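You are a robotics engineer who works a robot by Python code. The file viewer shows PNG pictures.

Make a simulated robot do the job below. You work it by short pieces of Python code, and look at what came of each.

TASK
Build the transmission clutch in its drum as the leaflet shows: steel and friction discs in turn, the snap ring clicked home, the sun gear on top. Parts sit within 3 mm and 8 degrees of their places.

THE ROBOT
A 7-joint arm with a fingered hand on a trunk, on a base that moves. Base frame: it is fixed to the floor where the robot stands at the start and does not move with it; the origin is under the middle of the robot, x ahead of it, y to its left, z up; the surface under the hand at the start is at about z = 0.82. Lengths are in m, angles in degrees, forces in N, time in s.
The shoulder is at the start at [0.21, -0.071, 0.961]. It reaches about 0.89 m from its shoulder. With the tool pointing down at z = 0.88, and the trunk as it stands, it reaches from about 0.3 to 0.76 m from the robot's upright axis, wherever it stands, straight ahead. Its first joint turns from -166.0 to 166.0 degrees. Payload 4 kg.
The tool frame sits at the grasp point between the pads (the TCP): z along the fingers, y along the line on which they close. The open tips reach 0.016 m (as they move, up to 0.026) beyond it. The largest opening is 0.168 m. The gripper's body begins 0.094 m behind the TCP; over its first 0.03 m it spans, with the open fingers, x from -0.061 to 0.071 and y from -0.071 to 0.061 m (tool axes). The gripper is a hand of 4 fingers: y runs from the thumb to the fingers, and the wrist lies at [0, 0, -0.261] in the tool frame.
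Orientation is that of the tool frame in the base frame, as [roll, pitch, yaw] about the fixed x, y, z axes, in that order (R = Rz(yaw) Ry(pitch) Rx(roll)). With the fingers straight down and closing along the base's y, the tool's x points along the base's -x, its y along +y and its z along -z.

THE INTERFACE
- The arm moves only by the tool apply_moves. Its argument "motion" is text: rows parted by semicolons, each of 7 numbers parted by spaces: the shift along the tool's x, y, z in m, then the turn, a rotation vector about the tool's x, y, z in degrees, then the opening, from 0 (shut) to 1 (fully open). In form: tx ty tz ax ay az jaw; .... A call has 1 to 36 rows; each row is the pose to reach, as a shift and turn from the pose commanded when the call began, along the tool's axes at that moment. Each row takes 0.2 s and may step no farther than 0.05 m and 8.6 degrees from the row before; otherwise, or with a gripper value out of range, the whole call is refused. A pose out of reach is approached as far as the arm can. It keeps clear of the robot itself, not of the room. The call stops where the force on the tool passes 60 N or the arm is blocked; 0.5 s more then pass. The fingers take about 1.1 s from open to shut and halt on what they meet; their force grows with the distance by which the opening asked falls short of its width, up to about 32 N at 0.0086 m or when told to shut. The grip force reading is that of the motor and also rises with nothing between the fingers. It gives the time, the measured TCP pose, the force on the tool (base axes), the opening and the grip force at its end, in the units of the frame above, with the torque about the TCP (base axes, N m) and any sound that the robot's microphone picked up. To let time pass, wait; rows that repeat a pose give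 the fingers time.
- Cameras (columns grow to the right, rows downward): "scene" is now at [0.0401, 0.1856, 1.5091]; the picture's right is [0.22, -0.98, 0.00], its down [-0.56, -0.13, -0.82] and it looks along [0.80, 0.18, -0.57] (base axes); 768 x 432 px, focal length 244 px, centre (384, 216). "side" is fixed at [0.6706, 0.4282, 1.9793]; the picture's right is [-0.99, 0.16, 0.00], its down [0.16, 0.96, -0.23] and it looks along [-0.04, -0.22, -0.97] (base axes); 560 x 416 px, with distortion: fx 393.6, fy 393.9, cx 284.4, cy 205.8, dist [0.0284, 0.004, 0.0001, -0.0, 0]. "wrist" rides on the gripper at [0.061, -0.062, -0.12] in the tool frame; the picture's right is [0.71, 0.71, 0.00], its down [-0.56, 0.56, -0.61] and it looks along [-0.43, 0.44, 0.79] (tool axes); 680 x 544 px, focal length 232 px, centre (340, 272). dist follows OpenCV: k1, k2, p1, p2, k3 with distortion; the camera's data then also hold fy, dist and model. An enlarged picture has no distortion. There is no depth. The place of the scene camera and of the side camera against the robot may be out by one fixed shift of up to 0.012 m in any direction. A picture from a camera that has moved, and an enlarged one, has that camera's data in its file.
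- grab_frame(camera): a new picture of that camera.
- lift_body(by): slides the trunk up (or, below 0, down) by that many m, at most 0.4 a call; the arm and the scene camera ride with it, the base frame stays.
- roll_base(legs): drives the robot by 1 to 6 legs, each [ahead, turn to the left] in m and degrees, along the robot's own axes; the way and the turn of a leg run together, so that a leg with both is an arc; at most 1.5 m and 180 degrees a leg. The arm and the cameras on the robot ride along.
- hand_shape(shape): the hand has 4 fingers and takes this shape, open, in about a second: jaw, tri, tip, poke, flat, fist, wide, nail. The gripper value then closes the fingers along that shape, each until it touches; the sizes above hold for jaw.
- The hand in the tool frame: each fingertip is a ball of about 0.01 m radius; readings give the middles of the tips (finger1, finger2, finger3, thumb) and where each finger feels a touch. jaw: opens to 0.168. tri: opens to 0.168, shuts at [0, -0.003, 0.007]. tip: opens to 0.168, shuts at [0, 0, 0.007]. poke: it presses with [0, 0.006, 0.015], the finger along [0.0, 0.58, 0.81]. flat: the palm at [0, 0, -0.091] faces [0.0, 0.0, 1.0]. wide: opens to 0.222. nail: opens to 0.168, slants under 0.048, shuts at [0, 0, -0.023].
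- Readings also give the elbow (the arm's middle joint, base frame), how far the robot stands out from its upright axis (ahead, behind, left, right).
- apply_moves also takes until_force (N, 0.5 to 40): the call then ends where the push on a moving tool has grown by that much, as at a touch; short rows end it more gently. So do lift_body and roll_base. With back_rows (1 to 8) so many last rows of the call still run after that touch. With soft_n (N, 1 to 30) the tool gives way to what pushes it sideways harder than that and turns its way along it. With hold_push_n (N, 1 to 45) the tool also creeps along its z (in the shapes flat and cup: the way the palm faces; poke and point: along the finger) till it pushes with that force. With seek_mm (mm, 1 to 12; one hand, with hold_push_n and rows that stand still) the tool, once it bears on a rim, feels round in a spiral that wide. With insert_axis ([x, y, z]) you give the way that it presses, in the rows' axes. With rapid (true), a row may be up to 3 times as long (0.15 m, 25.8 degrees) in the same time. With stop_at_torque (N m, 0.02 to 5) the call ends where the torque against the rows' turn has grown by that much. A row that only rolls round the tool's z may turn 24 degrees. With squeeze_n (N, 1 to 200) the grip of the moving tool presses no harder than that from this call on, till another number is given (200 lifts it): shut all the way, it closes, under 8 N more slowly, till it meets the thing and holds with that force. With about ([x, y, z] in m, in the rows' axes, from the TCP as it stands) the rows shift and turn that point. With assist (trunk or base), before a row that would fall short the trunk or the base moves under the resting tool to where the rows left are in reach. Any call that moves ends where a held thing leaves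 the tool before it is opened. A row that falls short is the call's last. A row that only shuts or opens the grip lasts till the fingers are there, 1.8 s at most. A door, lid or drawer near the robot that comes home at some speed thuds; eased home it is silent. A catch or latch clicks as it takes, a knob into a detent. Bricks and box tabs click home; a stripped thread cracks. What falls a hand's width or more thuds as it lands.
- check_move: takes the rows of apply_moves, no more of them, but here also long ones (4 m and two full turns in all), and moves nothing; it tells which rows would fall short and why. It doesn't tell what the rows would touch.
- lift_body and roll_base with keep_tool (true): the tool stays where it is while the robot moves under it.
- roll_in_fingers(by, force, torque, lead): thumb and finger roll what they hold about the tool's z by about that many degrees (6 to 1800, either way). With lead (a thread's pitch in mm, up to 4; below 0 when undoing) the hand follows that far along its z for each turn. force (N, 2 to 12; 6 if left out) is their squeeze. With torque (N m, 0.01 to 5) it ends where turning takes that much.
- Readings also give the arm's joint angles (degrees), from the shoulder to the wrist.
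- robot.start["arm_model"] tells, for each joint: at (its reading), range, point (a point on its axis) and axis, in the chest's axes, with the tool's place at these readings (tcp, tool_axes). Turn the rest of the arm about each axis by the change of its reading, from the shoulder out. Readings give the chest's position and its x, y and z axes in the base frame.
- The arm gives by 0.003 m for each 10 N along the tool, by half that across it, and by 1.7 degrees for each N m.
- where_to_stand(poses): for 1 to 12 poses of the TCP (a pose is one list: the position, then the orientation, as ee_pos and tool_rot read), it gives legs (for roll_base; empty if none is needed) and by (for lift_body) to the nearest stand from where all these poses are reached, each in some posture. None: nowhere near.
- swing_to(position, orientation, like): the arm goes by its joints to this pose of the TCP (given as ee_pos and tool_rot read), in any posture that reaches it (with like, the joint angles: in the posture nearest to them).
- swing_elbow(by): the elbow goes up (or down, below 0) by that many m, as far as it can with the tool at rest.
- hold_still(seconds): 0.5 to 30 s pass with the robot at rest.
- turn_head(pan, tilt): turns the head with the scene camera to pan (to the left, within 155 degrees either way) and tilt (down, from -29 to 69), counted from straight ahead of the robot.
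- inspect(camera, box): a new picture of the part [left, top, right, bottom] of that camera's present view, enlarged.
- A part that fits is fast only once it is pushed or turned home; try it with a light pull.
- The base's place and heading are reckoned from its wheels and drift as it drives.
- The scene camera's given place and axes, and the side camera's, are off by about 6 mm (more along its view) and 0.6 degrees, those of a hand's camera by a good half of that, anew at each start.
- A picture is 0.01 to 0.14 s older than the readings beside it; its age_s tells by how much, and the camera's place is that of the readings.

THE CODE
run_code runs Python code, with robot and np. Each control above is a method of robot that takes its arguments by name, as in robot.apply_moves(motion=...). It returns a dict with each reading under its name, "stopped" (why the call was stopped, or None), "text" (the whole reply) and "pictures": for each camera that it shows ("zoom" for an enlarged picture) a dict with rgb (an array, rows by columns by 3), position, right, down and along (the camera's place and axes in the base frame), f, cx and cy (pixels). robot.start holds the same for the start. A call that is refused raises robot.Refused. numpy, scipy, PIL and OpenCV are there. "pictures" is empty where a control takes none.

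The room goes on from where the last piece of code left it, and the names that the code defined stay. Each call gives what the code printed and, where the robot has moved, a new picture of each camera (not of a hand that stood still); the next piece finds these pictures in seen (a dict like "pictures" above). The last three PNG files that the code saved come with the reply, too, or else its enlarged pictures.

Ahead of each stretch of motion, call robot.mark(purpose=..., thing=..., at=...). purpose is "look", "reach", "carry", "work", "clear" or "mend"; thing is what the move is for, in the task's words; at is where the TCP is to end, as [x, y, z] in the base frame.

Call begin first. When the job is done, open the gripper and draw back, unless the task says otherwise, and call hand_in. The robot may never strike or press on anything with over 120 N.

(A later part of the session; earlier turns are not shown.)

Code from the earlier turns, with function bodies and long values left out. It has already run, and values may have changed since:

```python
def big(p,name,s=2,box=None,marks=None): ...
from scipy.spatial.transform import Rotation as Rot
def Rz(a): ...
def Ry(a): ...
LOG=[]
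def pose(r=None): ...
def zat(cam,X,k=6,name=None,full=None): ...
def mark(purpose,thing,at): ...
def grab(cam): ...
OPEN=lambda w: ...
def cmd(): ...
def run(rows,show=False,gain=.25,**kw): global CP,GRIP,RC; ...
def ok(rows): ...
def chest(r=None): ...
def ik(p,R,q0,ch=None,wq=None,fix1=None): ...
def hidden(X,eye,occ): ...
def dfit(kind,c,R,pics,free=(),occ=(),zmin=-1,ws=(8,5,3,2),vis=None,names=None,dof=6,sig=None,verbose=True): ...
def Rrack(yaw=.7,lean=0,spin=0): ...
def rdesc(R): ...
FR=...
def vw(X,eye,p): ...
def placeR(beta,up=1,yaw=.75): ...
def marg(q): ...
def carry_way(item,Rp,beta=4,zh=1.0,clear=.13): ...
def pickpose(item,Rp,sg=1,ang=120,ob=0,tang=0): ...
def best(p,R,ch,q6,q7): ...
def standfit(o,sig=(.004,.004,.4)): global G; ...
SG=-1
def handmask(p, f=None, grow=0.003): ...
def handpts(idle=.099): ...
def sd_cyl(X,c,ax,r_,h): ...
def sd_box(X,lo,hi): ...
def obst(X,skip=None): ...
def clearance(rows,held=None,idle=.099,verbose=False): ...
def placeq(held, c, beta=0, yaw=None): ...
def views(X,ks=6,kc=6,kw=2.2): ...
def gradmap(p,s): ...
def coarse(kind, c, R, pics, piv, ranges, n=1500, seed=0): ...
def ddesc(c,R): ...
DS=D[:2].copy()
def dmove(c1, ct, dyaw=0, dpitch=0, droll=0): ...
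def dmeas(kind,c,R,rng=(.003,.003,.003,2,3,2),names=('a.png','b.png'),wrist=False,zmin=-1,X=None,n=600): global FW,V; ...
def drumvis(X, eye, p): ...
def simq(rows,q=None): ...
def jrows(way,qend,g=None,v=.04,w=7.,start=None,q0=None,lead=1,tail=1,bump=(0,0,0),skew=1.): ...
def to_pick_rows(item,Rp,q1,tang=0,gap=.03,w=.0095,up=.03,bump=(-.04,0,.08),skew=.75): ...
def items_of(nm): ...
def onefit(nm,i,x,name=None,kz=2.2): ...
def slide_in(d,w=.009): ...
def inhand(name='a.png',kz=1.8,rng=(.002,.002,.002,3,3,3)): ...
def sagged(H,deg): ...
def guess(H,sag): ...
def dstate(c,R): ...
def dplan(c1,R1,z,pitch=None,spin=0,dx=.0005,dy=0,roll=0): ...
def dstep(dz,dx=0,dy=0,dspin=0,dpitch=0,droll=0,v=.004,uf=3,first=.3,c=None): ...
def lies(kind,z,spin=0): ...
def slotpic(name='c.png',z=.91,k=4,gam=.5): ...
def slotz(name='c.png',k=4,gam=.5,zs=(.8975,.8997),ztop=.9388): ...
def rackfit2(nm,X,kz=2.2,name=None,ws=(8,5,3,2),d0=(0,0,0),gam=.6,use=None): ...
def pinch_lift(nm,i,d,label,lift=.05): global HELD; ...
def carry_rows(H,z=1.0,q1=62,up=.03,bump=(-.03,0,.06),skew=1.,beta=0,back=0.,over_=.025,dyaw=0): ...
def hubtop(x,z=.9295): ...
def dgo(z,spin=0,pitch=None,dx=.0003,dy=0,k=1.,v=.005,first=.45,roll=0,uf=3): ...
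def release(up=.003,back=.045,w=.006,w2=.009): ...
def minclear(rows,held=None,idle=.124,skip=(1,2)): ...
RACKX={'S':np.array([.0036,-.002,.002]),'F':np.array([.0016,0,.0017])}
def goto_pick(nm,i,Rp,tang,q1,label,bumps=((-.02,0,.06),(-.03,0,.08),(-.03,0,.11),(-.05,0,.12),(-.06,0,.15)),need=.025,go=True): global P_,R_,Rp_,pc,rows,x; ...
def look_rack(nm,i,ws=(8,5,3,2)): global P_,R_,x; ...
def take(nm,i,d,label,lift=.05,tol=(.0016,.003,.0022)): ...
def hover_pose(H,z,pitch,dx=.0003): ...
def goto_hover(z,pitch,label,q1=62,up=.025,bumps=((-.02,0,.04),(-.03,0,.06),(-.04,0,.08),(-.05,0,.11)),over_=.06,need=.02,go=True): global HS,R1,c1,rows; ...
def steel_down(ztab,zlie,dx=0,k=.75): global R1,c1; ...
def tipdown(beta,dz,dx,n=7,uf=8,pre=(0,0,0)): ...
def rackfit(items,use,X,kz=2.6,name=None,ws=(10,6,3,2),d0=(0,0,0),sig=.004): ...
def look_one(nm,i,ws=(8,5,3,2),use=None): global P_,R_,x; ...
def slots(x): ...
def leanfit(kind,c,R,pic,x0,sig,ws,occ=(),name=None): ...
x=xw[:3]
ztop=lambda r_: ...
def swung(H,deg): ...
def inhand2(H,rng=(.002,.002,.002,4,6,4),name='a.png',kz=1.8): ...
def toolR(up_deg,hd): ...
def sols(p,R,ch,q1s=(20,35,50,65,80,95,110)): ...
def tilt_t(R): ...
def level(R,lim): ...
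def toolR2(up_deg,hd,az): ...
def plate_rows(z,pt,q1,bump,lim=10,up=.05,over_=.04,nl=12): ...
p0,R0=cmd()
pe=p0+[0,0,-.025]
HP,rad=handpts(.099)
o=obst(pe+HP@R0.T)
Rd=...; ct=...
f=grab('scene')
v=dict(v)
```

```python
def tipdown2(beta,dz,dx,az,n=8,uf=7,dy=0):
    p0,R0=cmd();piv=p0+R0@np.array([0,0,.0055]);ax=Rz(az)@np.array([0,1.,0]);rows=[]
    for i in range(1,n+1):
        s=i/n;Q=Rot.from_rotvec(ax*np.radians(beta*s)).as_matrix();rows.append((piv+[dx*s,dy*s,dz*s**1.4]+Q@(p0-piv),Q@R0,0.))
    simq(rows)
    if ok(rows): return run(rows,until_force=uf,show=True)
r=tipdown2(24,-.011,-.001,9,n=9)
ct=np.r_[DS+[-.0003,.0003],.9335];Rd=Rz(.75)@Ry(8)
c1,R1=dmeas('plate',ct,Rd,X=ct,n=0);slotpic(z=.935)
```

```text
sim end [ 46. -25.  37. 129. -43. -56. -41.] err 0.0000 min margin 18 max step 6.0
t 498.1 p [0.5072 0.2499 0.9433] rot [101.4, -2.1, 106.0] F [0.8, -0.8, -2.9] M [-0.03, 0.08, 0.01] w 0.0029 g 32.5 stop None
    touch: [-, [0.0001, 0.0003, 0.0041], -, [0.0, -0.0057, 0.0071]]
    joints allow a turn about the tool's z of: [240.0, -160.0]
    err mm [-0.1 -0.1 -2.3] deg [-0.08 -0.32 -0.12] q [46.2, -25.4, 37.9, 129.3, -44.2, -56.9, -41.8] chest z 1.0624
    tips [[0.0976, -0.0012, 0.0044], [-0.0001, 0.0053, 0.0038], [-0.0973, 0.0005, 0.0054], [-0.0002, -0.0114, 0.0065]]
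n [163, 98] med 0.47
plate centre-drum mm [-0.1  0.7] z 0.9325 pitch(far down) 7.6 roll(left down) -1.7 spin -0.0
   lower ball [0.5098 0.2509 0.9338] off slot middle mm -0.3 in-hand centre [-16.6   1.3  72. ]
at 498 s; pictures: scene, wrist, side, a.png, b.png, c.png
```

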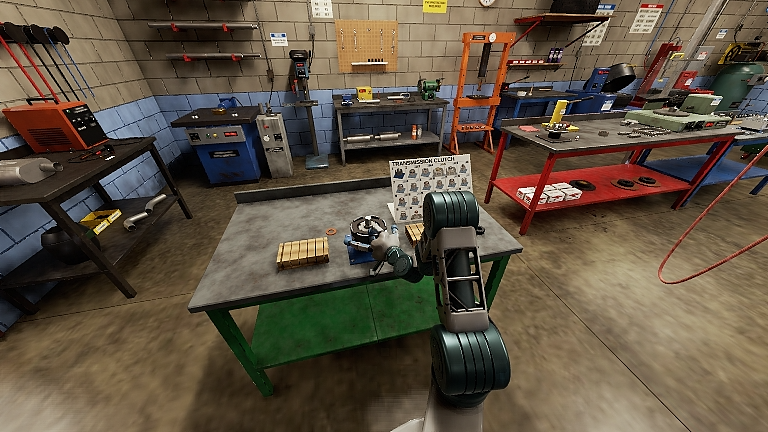

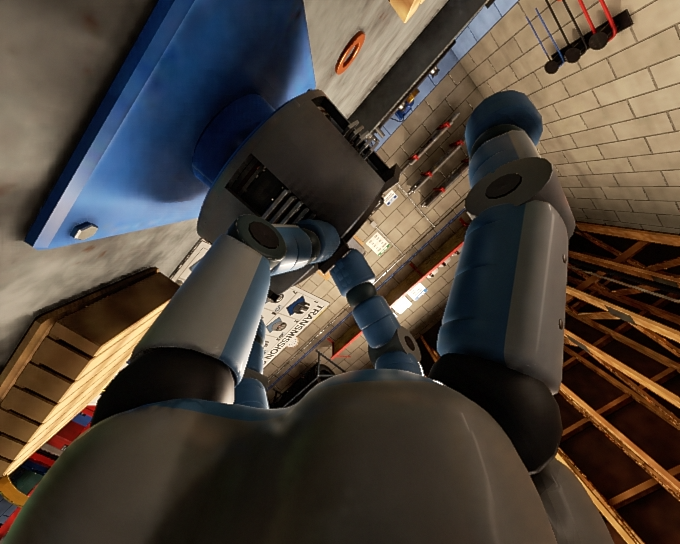

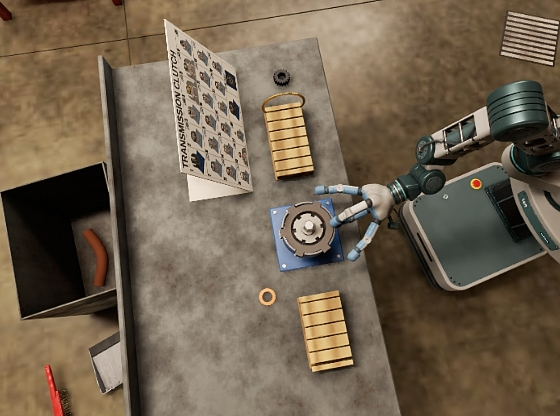

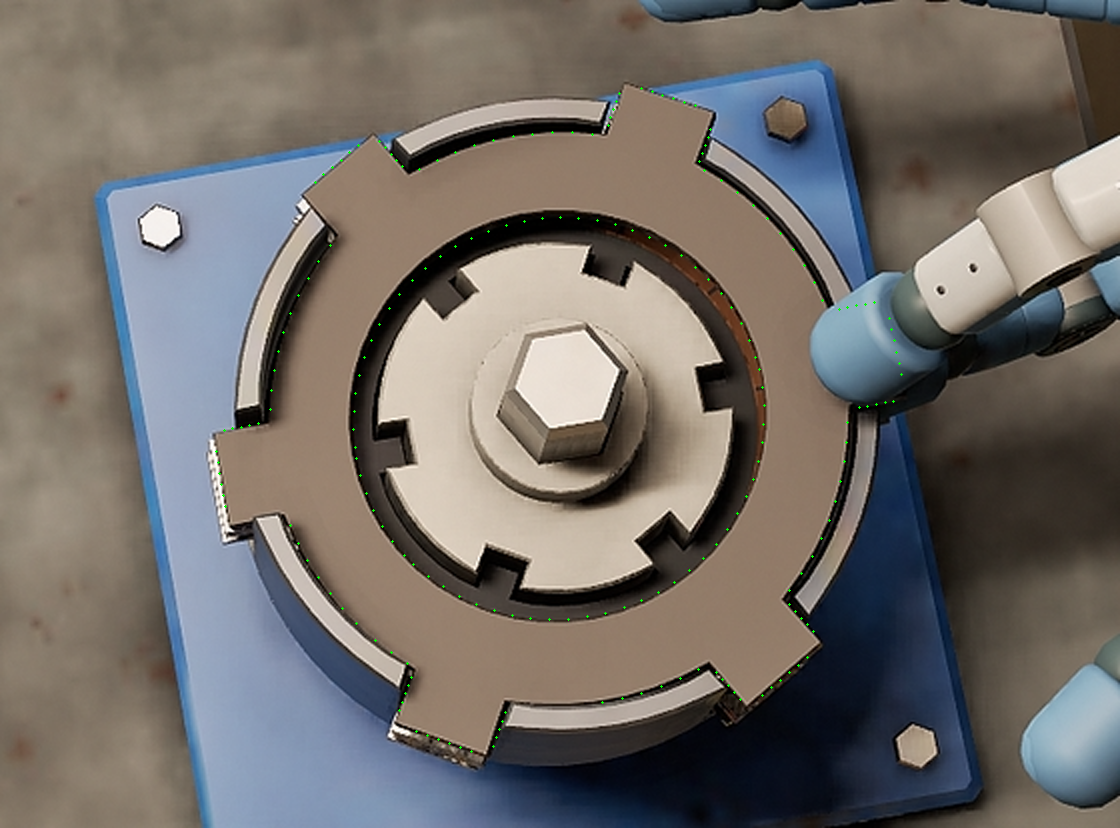

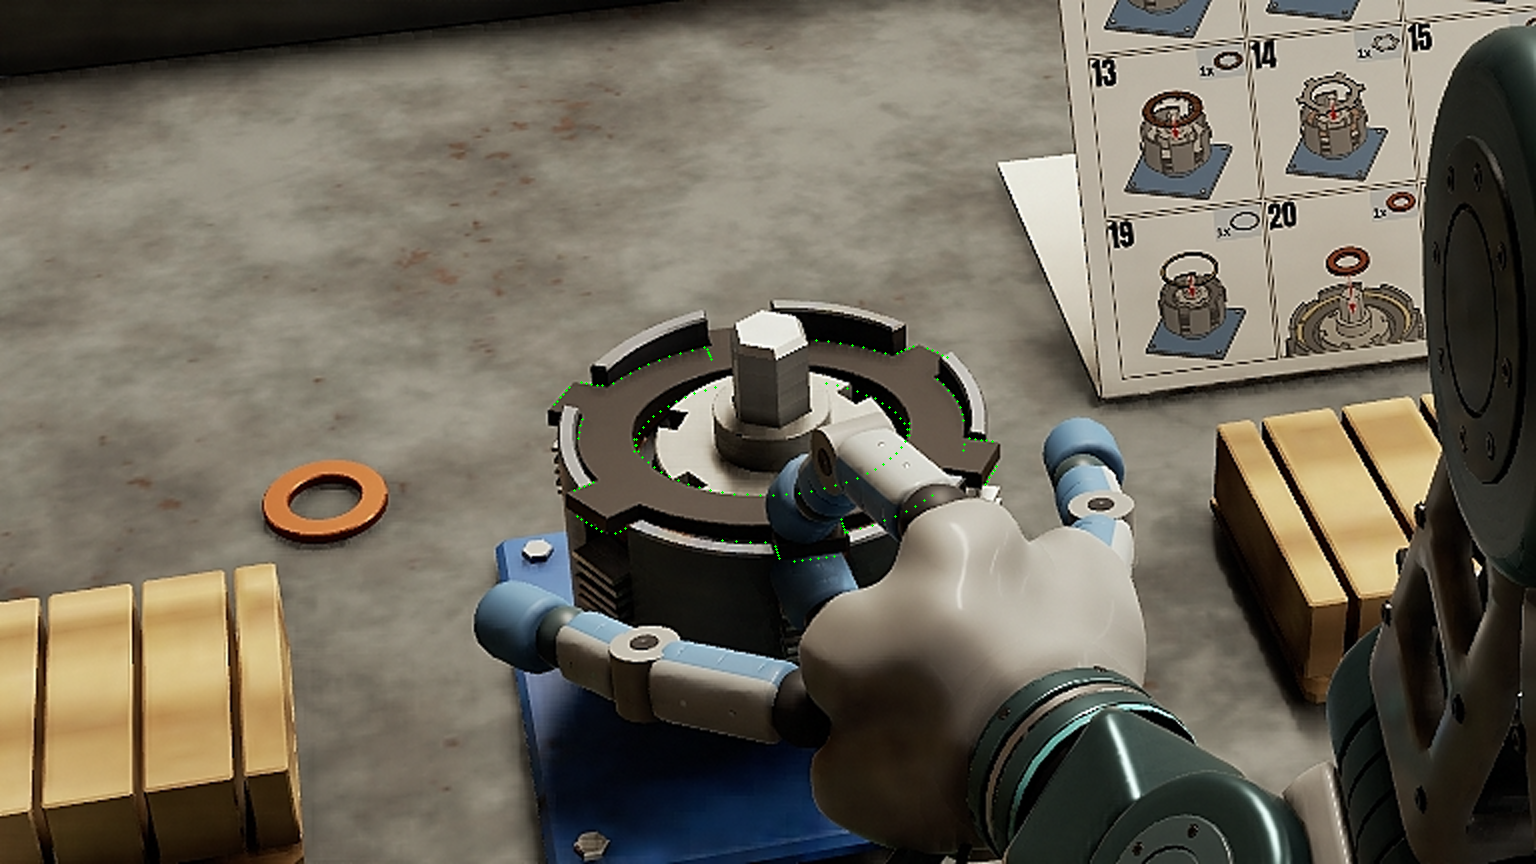

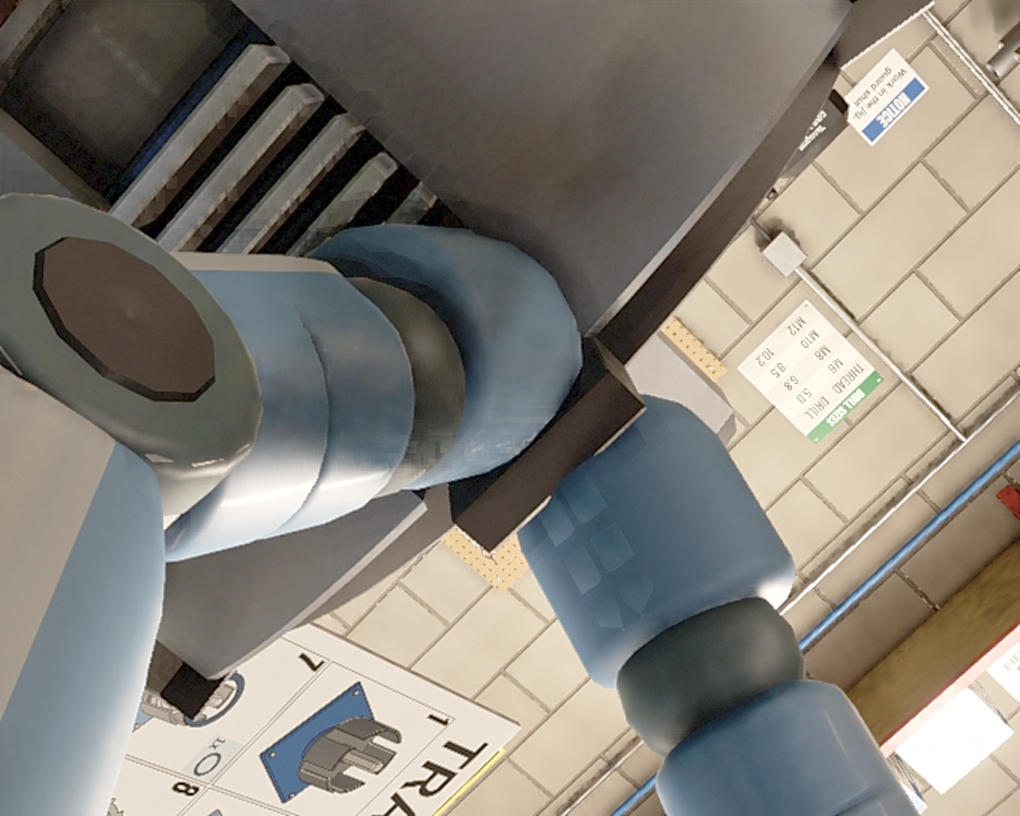

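```python
p0,R0=cmd();hz=Rz(10)@np.array([1.,0,0]);a=p0+[0,0,.002];back=.04;mark('clear','end plate',a-back*hz)
rows=[(p0+[0,0,.0012],R0,OPEN(.011)),(a-.001*hz,R0,OPEN(.011)),(a-.003*hz,R0,OPEN(.011))]+[(a-s*back*hz,R0,OPEN(.011)) for s in (.15,.25,.36,.5,.7,.9,1)]
r=run(rows,show=True);c1,R1=lies('plate',.925);slotpic(z=.925)
```

```text
t 501.2 p [0.468  0.2428 0.9457] rot [101.4, -2.1, 106.0] F [-0.5, 0.6, 0.0] M [0.0, -0.01, -0.02] w 0.0104 g 0.0 stop None
    joints allow a turn about the tool's z of: [250.0, -160.0]
    err mm [ 0.1 -0.3 -1.3] deg [-0.06 -0.24 -0.09] q [53.8, -33.6, 36.6, 135.4, -48.9, -60.5, -47.5] chest z 1.0624
    tips [[0.124, 0.0005, -0.0123], [0.0001, 0.0141, 0.0073], [-0.1238, -0.0007, -0.0123], [0.0001, -0.0148, 0.0069]]
n [167, 113] med 0.41
plate centre-drum mm [0.7 0.4] z 0.9234 pitch(far down) -0.0 roll(left down) 0.3 spin 0.1
   lower ball [0.4708 0.2433 0.9333] off slot middle mm 2.8 in-hand centre [-19.8  -2.5 113.7]
at 501 s; pictures: scene, wrist, side, a.png, b.png, c.png
```

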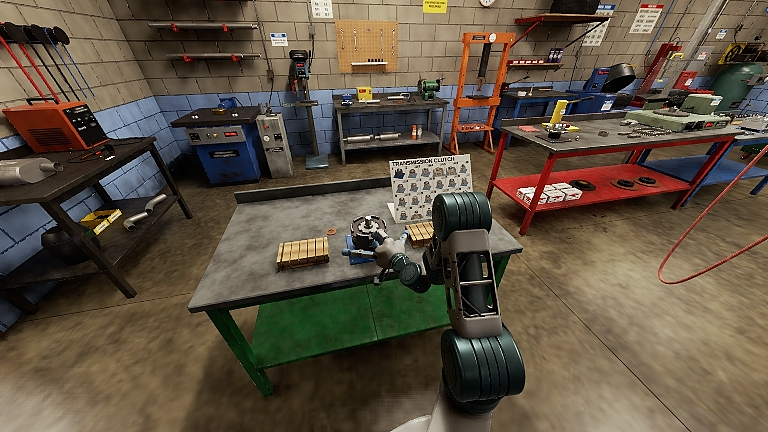

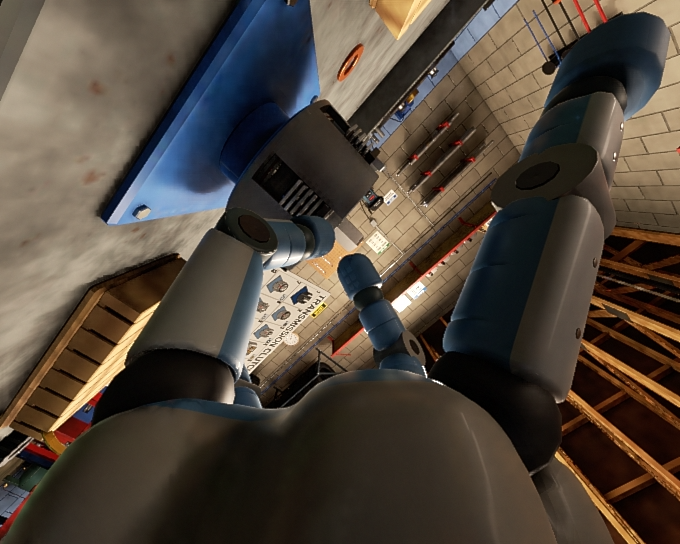

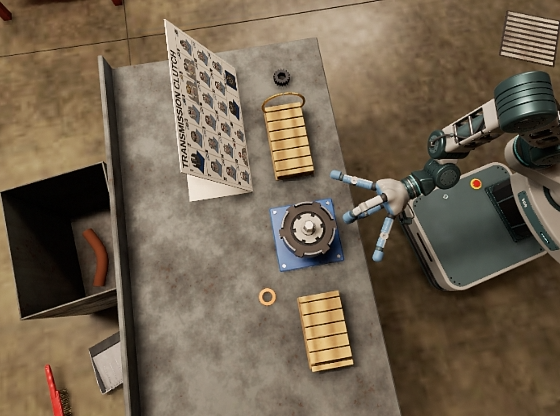

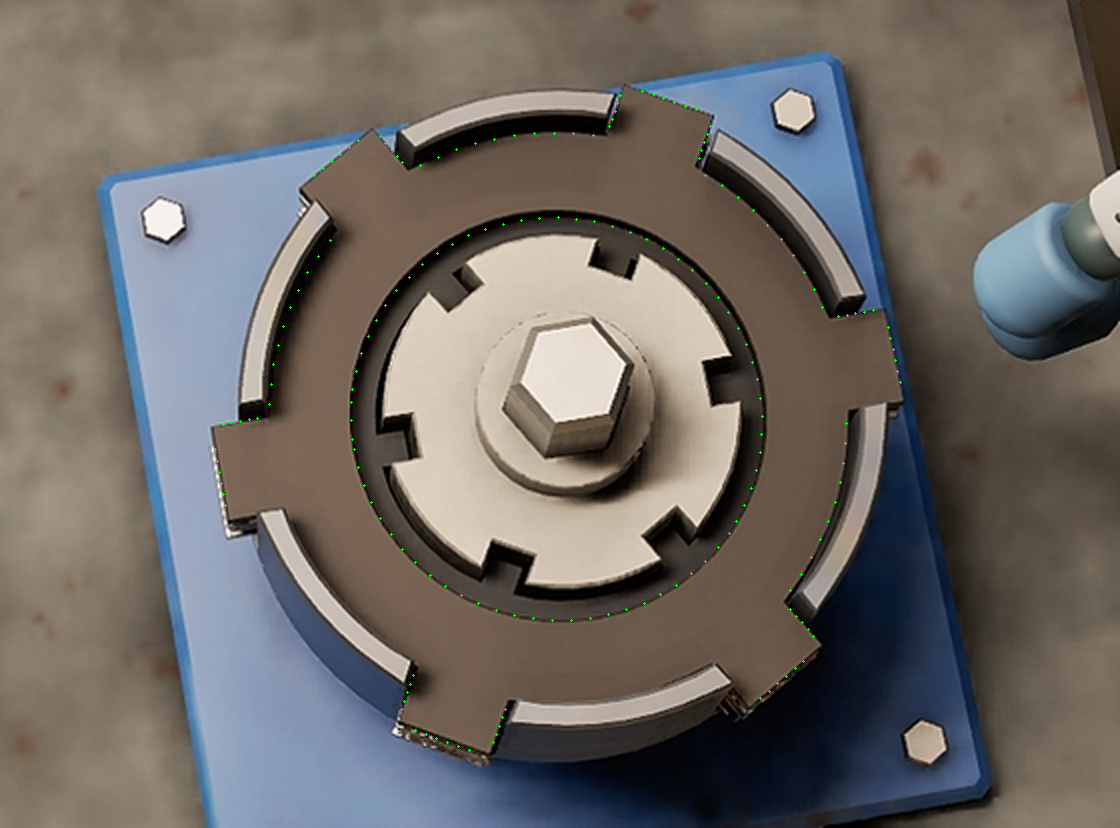

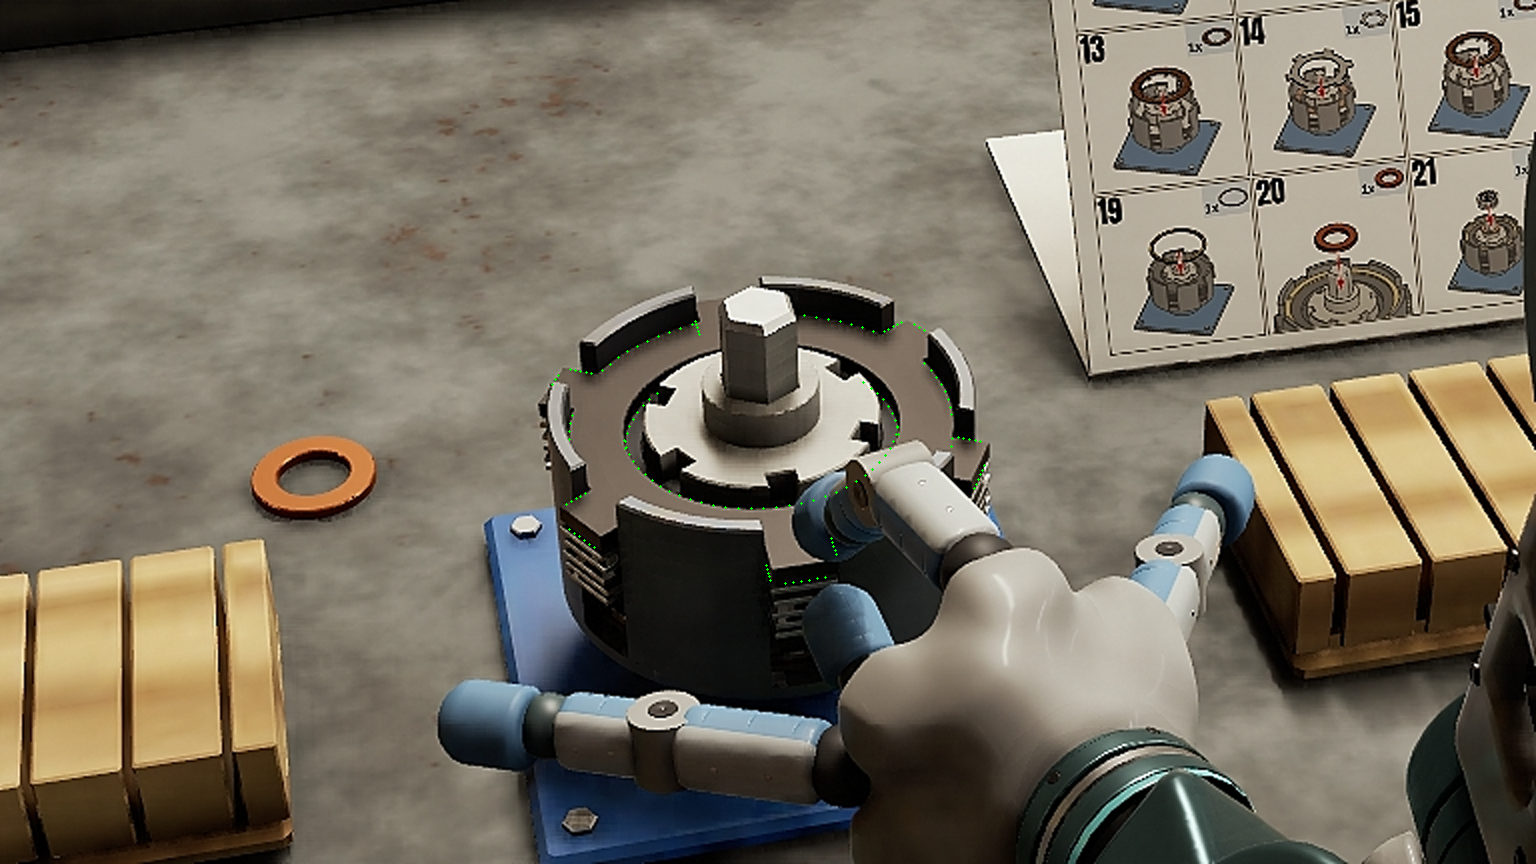

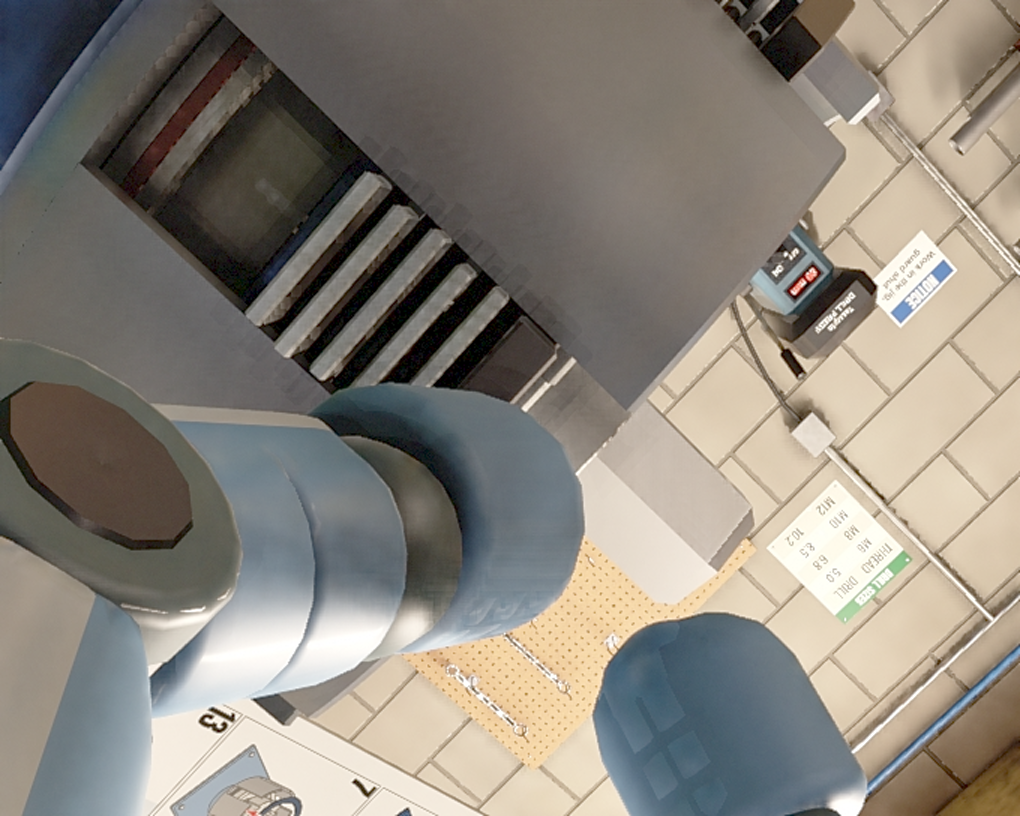

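```python
OB=10
print(type(LOG),len(LOG),type(LOG[-1]))
seen_=set()
for r in LOG:
    try:
        t=np.array(r['fingertips']);key=(round(r['opening'],3),round(r['grip_force']/3)*3,round(t[0][0],3))
        if abs(t[0][0])>.09 and r['opening']<.012 and key not in seen_: seen_.add(key);print(round(r['time'],1) if 'time' in r else '',key,t[[0,1,3]].round(4).tolist())
    except Exception as e: print(e, list(r.keys()) if isinstance(r,dict) else r);break
fs=grab('scene');fd=grab('side')
big(zat('side',FR[6][1],6,full=fd),'a.png',1.5);big(zat('scene',FR[6][1],6,full=fs),'b.png',1.5)
```

```text
<class 'list'> 204 <class 'dict'>
'opening' ['stopped', 'text', 'clock', 'ee_pos', 'tool_rot', 'wrist_force', 'ft_torque', 'gripper_width', 'grip_force', 'shape', 'fingertips', 'joint angles', 'elbow', 'trunk travel left (down, up)', 'robot x, y, heading', 'stands out', 'chest position', 'chest axes', 'head pan, tilt']
at 501 s; pictures: a.png, b.png
```

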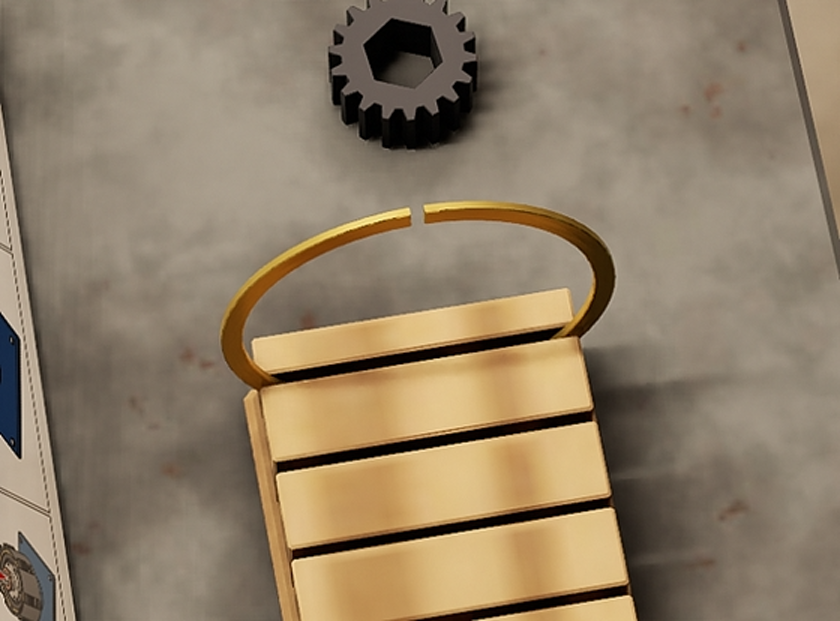

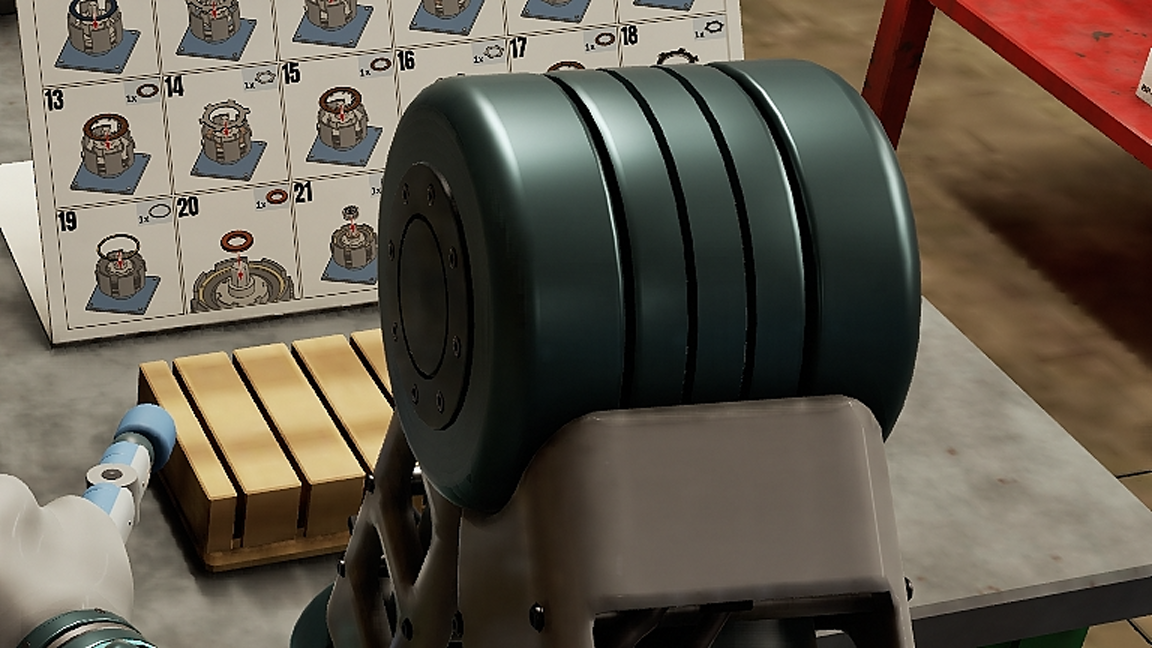

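```python
seen_=set()
for r in LOG:
    t=np.array(r['fingertips']);key=(r['shape'],round(r['gripper_width'],3),round(r['grip_force']/3)*3,round(t[0][0]/.003)*3)
    if r['shape'] in('tip','nail') and key not in seen_: seen_.add(key);print(round(r['clock'],1),key,t[[0,1,3]].round(4).tolist())
```

```text
9.9 ('tip', 0.168, 0, 120) [[0.1198, -0.0003, -0.0088], [-0.0001, 0.093, 0.0075], [0.0005, -0.0927, 0.0058]]
13.0 ('tip', 0.168, 0, 123) [[0.1239, 0.0001, -0.0127], [-0.0001, 0.093, 0.0075], [0.0005, -0.0927, 0.0058]]
14.5 ('tip', 0.153, 0, 123) [[0.1229, -0.0004, -0.0123], [-0.0003, 0.0896, 0.0051], [0.0, -0.0827, 0.0073]]
15.7 ('tip', 0.148, 0, 123) [[0.1243, 0.0, -0.0127], [0.0006, 0.0786, 0.0078], [0.0006, -0.0837, 0.0064]]
20.4 ('tip', 0.121, 6, 114) [[0.1149, 0.0, -0.0047], [0.0006, 0.0699, 0.0074], [-0.0003, -0.0693, 0.0071]]
21.8 ('tip', 0.118, 21, 105) [[0.1055, -0.0003, 0.0021], [0.0006, 0.0699, 0.0074], [-0.0004, -0.0667, 0.0073]]
32.9 ('tip', 0.118, 21, 99) [[0.099, -0.0003, 0.0039], [0.0001, 0.072, 0.0074], [-0.0004, -0.0669, 0.0063]]
74.3 ('nail', 0.167, 0, 117) [[0.1164, 0.0003, -0.0069], [0.0004, 0.0915, 0.0068], [-0.0007, -0.0928, 0.0077]]
75.7 ('nail', 0.084, 0, 123) [[0.1242, 0.0001, -0.0132], [-0.0001, 0.0532, 0.0073], [0.0004, -0.0502, 0.007]]
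76.4 ('nail', 0.066, 0, 123) [[0.1225, -0.0001, -0.0127], [-0.0003, 0.0418, -0.0003], [-0.0005, -0.0419, -0.0013]]
77.9 ('nail', 0.062, 6, 120) [[0.1204, 0.0004, -0.0103], [0.0003, 0.0358, -0.0081], [0.0, -0.0378, -0.0063]]
79.1 ('nail', 0.059, 0, 123) [[0.1237, 0.0002, -0.012], [0.0, 0.0384, -0.0087], [-0.0005, -0.0386, -0.0095]]
83.0 ('nail', 0.011, 0, 123) [[0.1236, 0.0001, -0.013], [-0.0007, 0.0163, -0.0229], [0.0006, -0.0153, -0.023]]
85.0 ('nail', 0.052, 0, 123) [[0.1236, 0.0001, -0.013], [0.0004, 0.0358, -0.0188], [0.0001, -0.0361, -0.018]]
86.5 ('nail', 0.052, 0, 126) [[0.1247, 0.0001, -0.0124], [0.0007, 0.0343, -0.02], [0.0001, -0.0361, -0.018]]
94.5 ('nail', 0.042, 6, 129) [[0.1282, 0.0001, -0.0168], [0.0001, 0.0302, -0.0244], [0.0, -0.0311, -0.0228]]
96.3 ('nail', 0.041, 6, 105) [[0.1047, 0.0004, 0.0009], [0.0, 0.0291, -0.0235], [0.0001, -0.0293, -0.0226]]
99.5 ('nail', 0.041, 6, 102) [[0.101, 0.0003, 0.0031], [0.0, 0.0291, -0.0235], [0.0001, -0.0293, -0.0226]]
124.4 ('nail', 0.04, 6, 102) [[0.101, 0.0003, 0.0031], [0.0, 0.0291, -0.0235], [0.0001, -0.0293, -0.0226]]
131.6 ('nail', 0.05, 0, 102) [[0.101, 0.0003, 0.0031], [-0.0005, 0.0327, -0.0215], [0.0001, -0.0345, -0.0199]]
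137.2 ('nail', 0.054, 0, 123) [[0.1235, 0.0001, -0.0123], [-0.0004, 0.0364, -0.0159], [0.0001, -0.0362, -0.0161]]
140.7 ('nail', 0.054, 0, 126) [[0.1252, 0.0002, -0.0139], [-0.0004, 0.0364, -0.0159], [0.0001, -0.0362, -0.0161]]
142.4 ('nail', 0.053, 6, 123) [[0.1233, -0.0003, -0.0124], [-0.0006, 0.0358, -0.0183], [0.0003, -0.0342, -0.0172]]
144.2 ('nail', 0.053, 6, 105) [[0.1059, 0.0, 0.0008], [-0.0004, 0.0339, -0.0183], [0.0007, -0.0332, -0.018]]
156.6 ('nail', 0.061, 0, 105) [[0.1059, 0.0, 0.0008], [0.0011, 0.0376, -0.0072], [0.0001, -0.0382, -0.0071]]
158.7 ('nail', 0.061, 0, 123) [[0.1242, -0.0001, -0.0112], [0.0002, 0.0395, -0.0069], [-0.0003, -0.0395, -0.0069]]
184.7 ('nail', 0.167, 0, 120) [[0.1189, 0.0005, -0.0082], [-0.0006, 0.0908, 0.0072], [0.0005, -0.092, 0.0068]]
186.9 ('nail', 0.053, 3, 123) [[0.1238, 0.0004, -0.0128], [-0.0005, 0.0351, -0.0179], [-0.0009, -0.0351, -0.0192]]
188.3 ('nail', 0.05, 0, 123) [[0.1238, 0.0004, -0.0128], [-0.0002, 0.0334, -0.0217], [0.0, -0.034, -0.0207]]
190.5 ('nail', 0.05, 0, 126) [[0.125, -0.0003, -0.013], [-0.0002, 0.0334, -0.0217], [0.0, -0.034, -0.0207]]
192.2 ('nail', 0.05, 0, 129) [[0.129, 0.0003, -0.0181], [-0.0002, 0.0344, -0.021], [0.0, -0.034, -0.0207]]
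193.2 ('nail', 0.044, 6, 129) [[0.1289, -0.0001, -0.0168], [0.0003, 0.0321, -0.0239], [0.0002, -0.0318, -0.0225]]
195.1 ('nail', 0.044, 6, 108) [[0.1067, 0.0002, 0.0001], [-0.0006, 0.0304, -0.0234], [-0.0002, -0.0308, -0.022]]
198.7 ('nail', 0.044, 6, 102) [[0.1014, 0.0002, 0.0028], [-0.0006, 0.0304, -0.0234], [-0.0002, -0.0308, -0.022]]
203.4 ('nail', 0.052, 0, 102) [[0.1014, 0.0002, 0.0028], [-0.0008, 0.0347, -0.0181], [-0.0001, -0.0359, -0.0181]]
238.4 ('tip', 0.166, 0, 117) [[0.1168, -0.0007, -0.0056], [0.0005, 0.092, 0.0067], [-0.0002, -0.0918, 0.0064]]
243.9 ('tip', 0.013, 0, 123) [[0.1227, 0.0, -0.0123], [-0.0001, 0.0134, 0.0065], [-0.0001, -0.0151, 0.0058]]
245.8 ('tip', 0.01, 0, 123) [[0.1243, 0.0, -0.0119], [-0.0005, 0.0138, 0.0068], [-0.0006, -0.0141, 0.0058]]
247.2 ('tip', 0.001, 24, 111) [[0.1116, 0.0006, -0.003], [0.0004, 0.0077, 0.0065], [-0.0001, -0.0088, 0.005]]
249.7 ('tip', 0.001, 27, 99) [[0.0979, 0.0005, 0.005], [0.0004, 0.0077, 0.0065], [-0.0001, -0.0088, 0.005]]
254.8 ('tip', 0.002, 24, 99) [[0.0979, 0.0005, 0.005], [0.0004, 0.0077, 0.0065], [-0.0001, -0.0088, 0.005]]
256.3 ('tip', 0.002, 33, 99) [[0.0979, 0.0005, 0.005], [0.0004, 0.0077, 0.0065], [0.0001, -0.0073, 0.0046]]
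259.1 ('tip', 0.001, 33, 99) [[0.0979, 0.0005, 0.005], [-0.0002, 0.0072, 0.006], [0.0001, -0.0073, 0.0046]]
261.2 ('tip', 0.009, 0, 123) [[0.1218, -0.0009, -0.0106], [0.0004, 0.0139, 0.0063], [-0.0007, -0.0135, 0.0079]]
269.2 ('tip', 0.001, 30, 111) [[0.1124, 0.0003, -0.0031], [-0.0004, 0.0085, 0.0065], [0.0002, -0.0067, 0.0045]]
270.8 ('tip', 0.001, 30, 96) [[0.0974, 0.0001, 0.0046], [-0.0004, 0.0085, 0.0065], [-0.0002, -0.006, 0.0045]]
281.8 ('tip', 0.0, 30, 96) [[0.0974, 0.0001, 0.0046], [-0.0004, 0.0085, 0.0065], [-0.0004, -0.0067, 0.0049]]
284.0 ('tip', 0.01, 0, 120) [[0.1205, 0.0001, -0.01], [0.0004, 0.0134, 0.0056], [-0.0004, -0.0139, 0.0068]]
292.0 ('tip', 0.002, 30, 111) [[0.1105, 0.0, -0.002], [-0.0003, 0.008, 0.0057], [0.0002, -0.0065, 0.0053]]
293.4 ('tip', 0.002, 30, 96) [[0.0974, 0.0002, 0.0041], [-0.0003, 0.008, 0.0057], [0.0002, -0.0065, 0.0053]]
313.7 ('tip', 0.0, 30, 114) [[0.1128, -0.0001, -0.0041], [0.0008, 0.0077, 0.0062], [0.0003, -0.0064, 0.0049]]
315.4 ('tip', 0.0, 30, 99) [[0.0984, 0.0001, 0.0055], [0.0008, 0.0077, 0.0062], [0.0003, -0.0064, 0.0049]]
336.2 ('tip', 0.001, 30, 99) [[0.0977, -0.0006, 0.0039], [-0.0002, 0.0081, 0.0058], [-0.0001, -0.0061, 0.0047]]
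355.9 ('tip', 0.001, 30, 105) [[0.1054, 0.0, 0.0012], [0.0005, 0.0067, 0.0057], [-0.0001, -0.0069, 0.0047]]
373.2 ('tip', 0.011, 0, 123) [[0.1233, 0.0003, -0.0131], [-0.0003, 0.0135, 0.0054], [0.0003, -0.0139, 0.0064]]
376.3 ('tip', 0.002, 30, 114) [[0.1131, -0.0009, -0.0043], [-0.0002, 0.0082, 0.0048], [0.0002, -0.0069, 0.0042]]
408.2 ('tip', 0.008, 0, 123) [[0.1218, -0.0007, -0.0107], [0.0004, 0.0139, 0.0065], [-0.0008, -0.0132, 0.0073]]
416.1 ('tip', 0.0, 30, 105) [[0.1038, -0.0002, 0.0028], [-0.0007, 0.0063, 0.0059], [-0.0001, -0.008, 0.0044]]
433.0 ('tip', 0.007, 0, 123) [[0.1241, -0.0005, -0.0126], [0.0005, 0.0115, 0.0065], [0.0001, -0.0125, 0.0071]]
456.4 ('tip', 0.0, 30, 111) [[0.1122, -0.0003, -0.0039], [-0.0006, 0.006, 0.0057], [0.0003, -0.0072, 0.0042]]
477.7 ('tip', 0.016, 0, 123) [[0.1236, -0.0001, -0.012], [0.0003, 0.0175, 0.007], [-0.0007, -0.0175, 0.0073]]
483.6 ('tip', 0.002, 30, 99) [[0.0976, -0.0012, 0.0044], [0.0, 0.0086, 0.006], [0.0003, -0.008, 0.0051]]
488.0 ('tip', 0.003, 33, 99) [[0.0976, -0.0012, 0.0044], [0.0003, 0.01, 0.0059], [0.0003, -0.008, 0.0051]]
at 501 s; pictures: none, as the robot has not moved
```

```python
for r in LOG:
    if 452<r['clock']<462: print(round(r['clock'],1),r['joint angles'],np.round(pose(r)[0],3))
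its=['snap',FR[6][1]+RACKX['F'],FR[6][2]]
pc,Rp_=pickpose(its,.0628,SG,ang=180,ob=-57);print(pc,Rp_.round(2))
HP,rad=handpts(.124);o=obst(pc+HP@Rp_.T);print({k:round(float((v-rad).min()),3) for k,v in o.items()})
print(sols(pc,Rp_,chest(),(-20,0,20,40,60)))
for q1 in (-20,0,20,40):
    print(ik(pc,Rp_,np.array([q1,-q1+50,30,80,0,30,90.]),fix1=q1))
```

```text
453.2 [55.5, -9.9, 37.7, 74.0, -24.0, 30.8, 76.4] [ 0.531 -0.073  0.976]
455.1 [53.8, -9.2, 42.9, 69.7, -23.1, 29.8, 76.3] [ 0.552 -0.072  0.954]
456.4 [53.8, -9.2, 42.9, 69.7, -23.0, 29.8, 76.3] [ 0.552 -0.072  0.953]
457.8 [53.0, -7.6, 40.8, 62.8, -26.1, 38.2, 80.6] [ 0.552 -0.073  1.004]
[ 0.5188 -0.1367  0.9036] [[ 0.84  0.01  0.54]
 [ 0.01 -1.    0.01]
 [ 0.54  0.   -0.84]]
{'drum': 0.242, 'shaft': 0.285, 'table': 0.014, 'rackF': 0.021, 'rackS': 0.485, 'leaf': 0.149, 'F6': -0.004}
['[40, 17, 55, 56, -30, 40, 71] m53', '[60, -11, 54, 57, -25, 39, 74] m54']
(array([-19.0158,  84.636 ,  76.2561,  19.3576, -31.504 ,  44.8648,  70.8317]), np.float64(0.057165650081712184))
(array([  0.3797,  65.5278,  73.3081,  22.4699, -38.9783,  49.4789,  76.0277]), np.float64(0.026236136093849796))
(array([ 20.0171,  43.6619,  70.4962,  26.0064, -43.7099,  52.3606,  81.2368]), np.float64(0.0016459343592059859))
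(array([ 40.0002,  16.6048,  54.5812,  55.8278, -29.8198,  40.4834,  71.4197]), np.float64(2.2025604166522174e-05))
at 501 s; pictures: none, as the robot has not moved
```

```python
p0,R0=cmd();gap=.034
way=[(p0+[-.005,0,.025],R0),(pc-(gap+.03)*Rp_[:,2],Rp_),(pc-gap*Rp_[:,2],Rp_)]
for b in ((-.01,0,.04),(-.02,0,.06),(-.03,0,.08)):
    rows=jrows(way,[58,-11,50,60,-25,39,74],g=OPEN(.016),bump=b,skew=.75);m=minclear(rows,skip=(1,3));print(b,m,len(rows))
    if m>.03: break
simq(rows);clearance(rows,idle=.124)
if m>.025 and ok(rows):
    mark('reach','snap ring',pc);run(rows);pc=pc-RACKX['F'];d=look_one('F',6,(12,8,5,3,2))
```

```text
(-0.01, 0, 0.04) 0.027160111756042223 19
(-0.02, 0, 0.06) 0.029647907912492784 19
(-0.03, 0, 0.08) 0.03220509761404449 19
sim end [ 51.   4.  47.  64. -28.  40.  72.] err 0.0000 min margin 7 max step 12.0
drum32/1000 drum50/1000 drum63/1000 drum71/1000 drum76/1000 drum80/1000 rackF85/1000 rackF77/1000 rackF72/1000 rackF71/1000 rackF74/1000 table81/1000 table75/1000 F664/1000 F645/1000 F632/1000 F632/1000 F619/1000 F610/1000
t 505.5 p [ 0.503  -0.1372  0.9269] rot [-179.8, -32.7, 1.7] F [0.3, -0.1, -0.1] M [-0.02, -0.04, 0.0] w 0.0162 g 0.1 stop None
    joints allow a turn about the tool's z of: [100.0, -250.0]
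    err mm [ 2.7 -0.2 -5.2] deg [0.16 0.3  0.09] q [48.4, 6.8, 48.3, 62.1, -29.1, 40.5, 72.1] chest z 1.0624
n [103] med 0.44
rack shift mm [2.1 2.  1.7] tcp(cam) [ 0.5014 -0.1364  0.9272]
target in tool mm [ 2.1 -0.6 29.8]
at 505 s; pictures: scene, wrist, side, a.png
```

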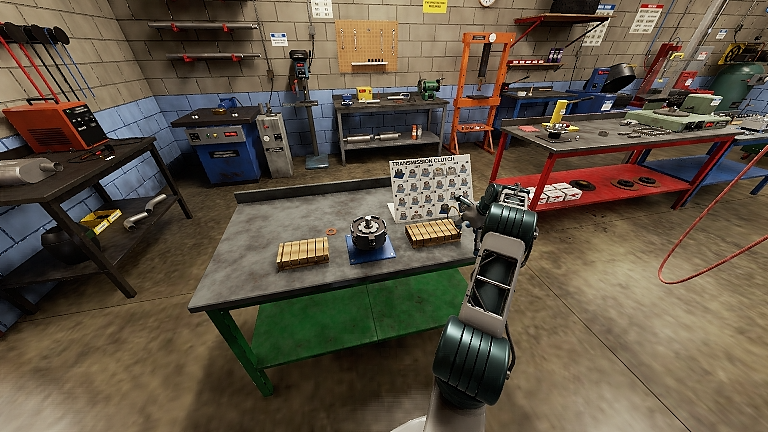

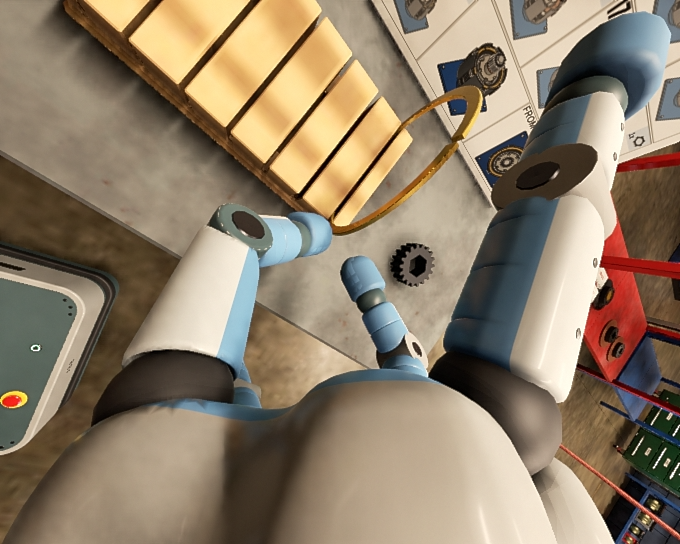

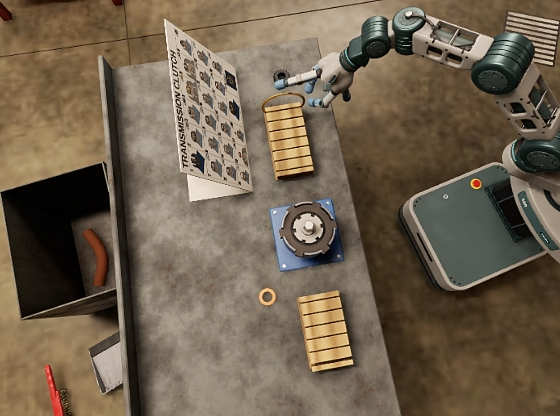

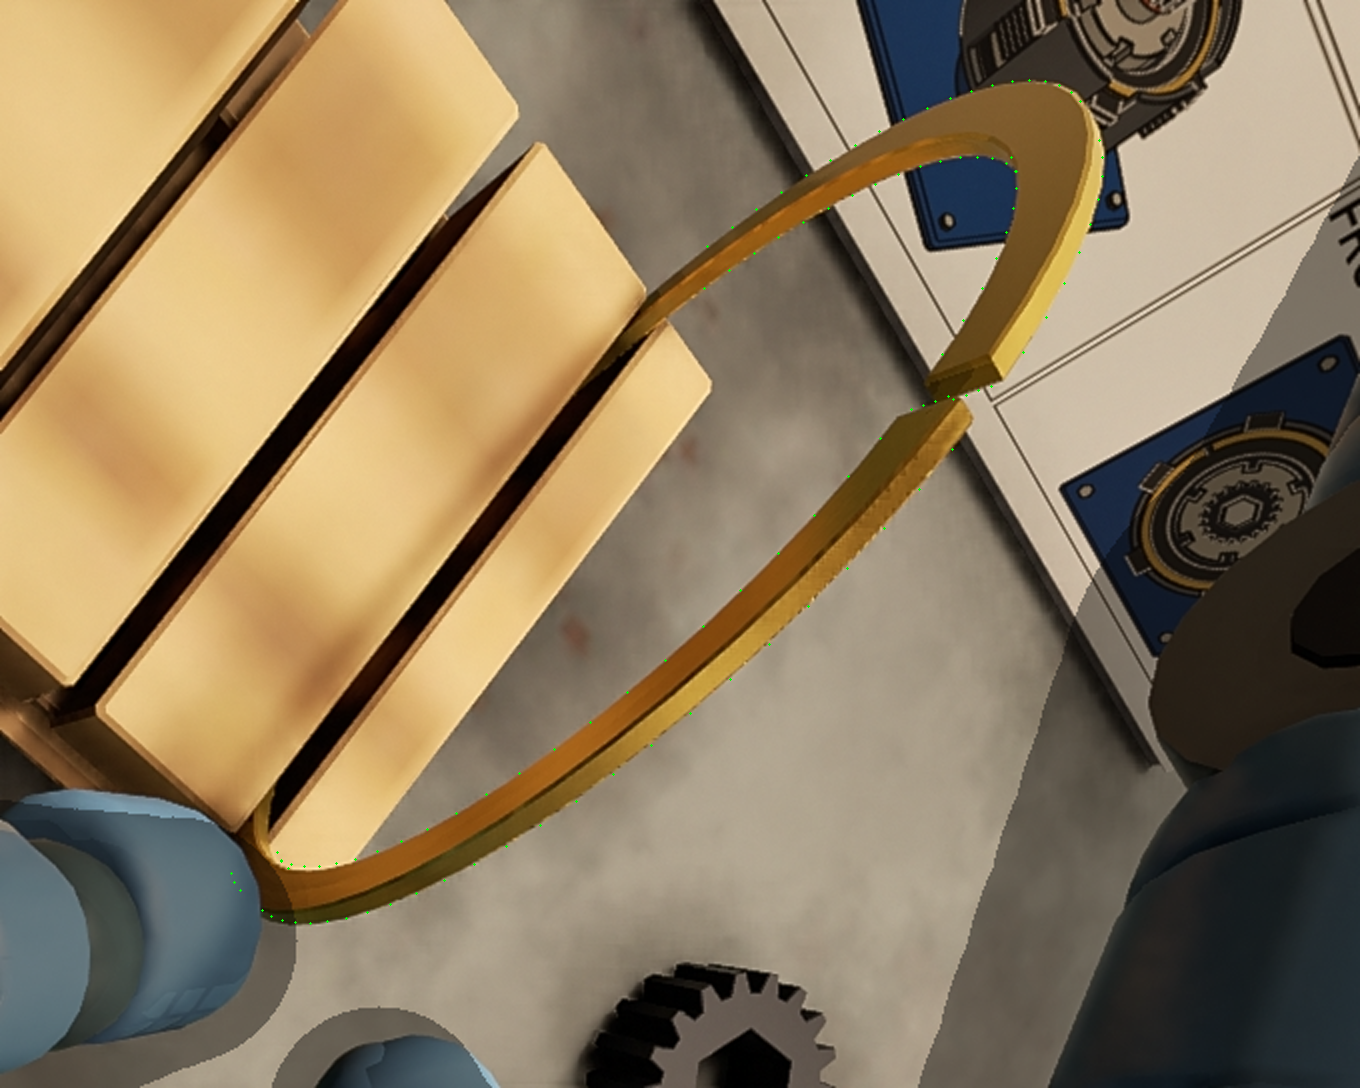

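```python
f=grab('wrist');FWG=f;w=handmask(zat('wrist',FR[6][1]+[-.005,0,.03],2.6,full=f),f)
its_,xx=leanfit('snap',FR[6][1],FR[6][2],w,np.r_[x,0],[.003,.003,.003,.002],(8,5,3,2))
cs,Rs,ds=dfit('snap',its_[1],its_[2],[w],free=('ri',),zmin=.872,ws=(4,3,2),sig=[.002]*3+[.002]*3,names=['a.png']);print(cs-FR[6][1],np.degrees(Rot.from_matrix(Rs@FR[6][2].T).as_rotvec()).round(2),ds)
GZ=zat('wrist',[.5682,-.2644,.835],6,full=f);big(GZ,'b.png',1.5)
big(zat('wrist',[.74,-.22,.87],4,full=f),'c.png',1.8)
```

```text
n [105] med 0.41
[2.  2.1 1.9] lean -0.1
n [105] med 0.24
[0.0016 0.0022 0.002 ] [-0.1  -0.41 -0.16] {'ro': 0.0662, 'ri': np.float64(0.05967969170640801), 't': 0.003, 'g': 0.0022}
at 505 s; pictures: a.png, b.png, c.png
```

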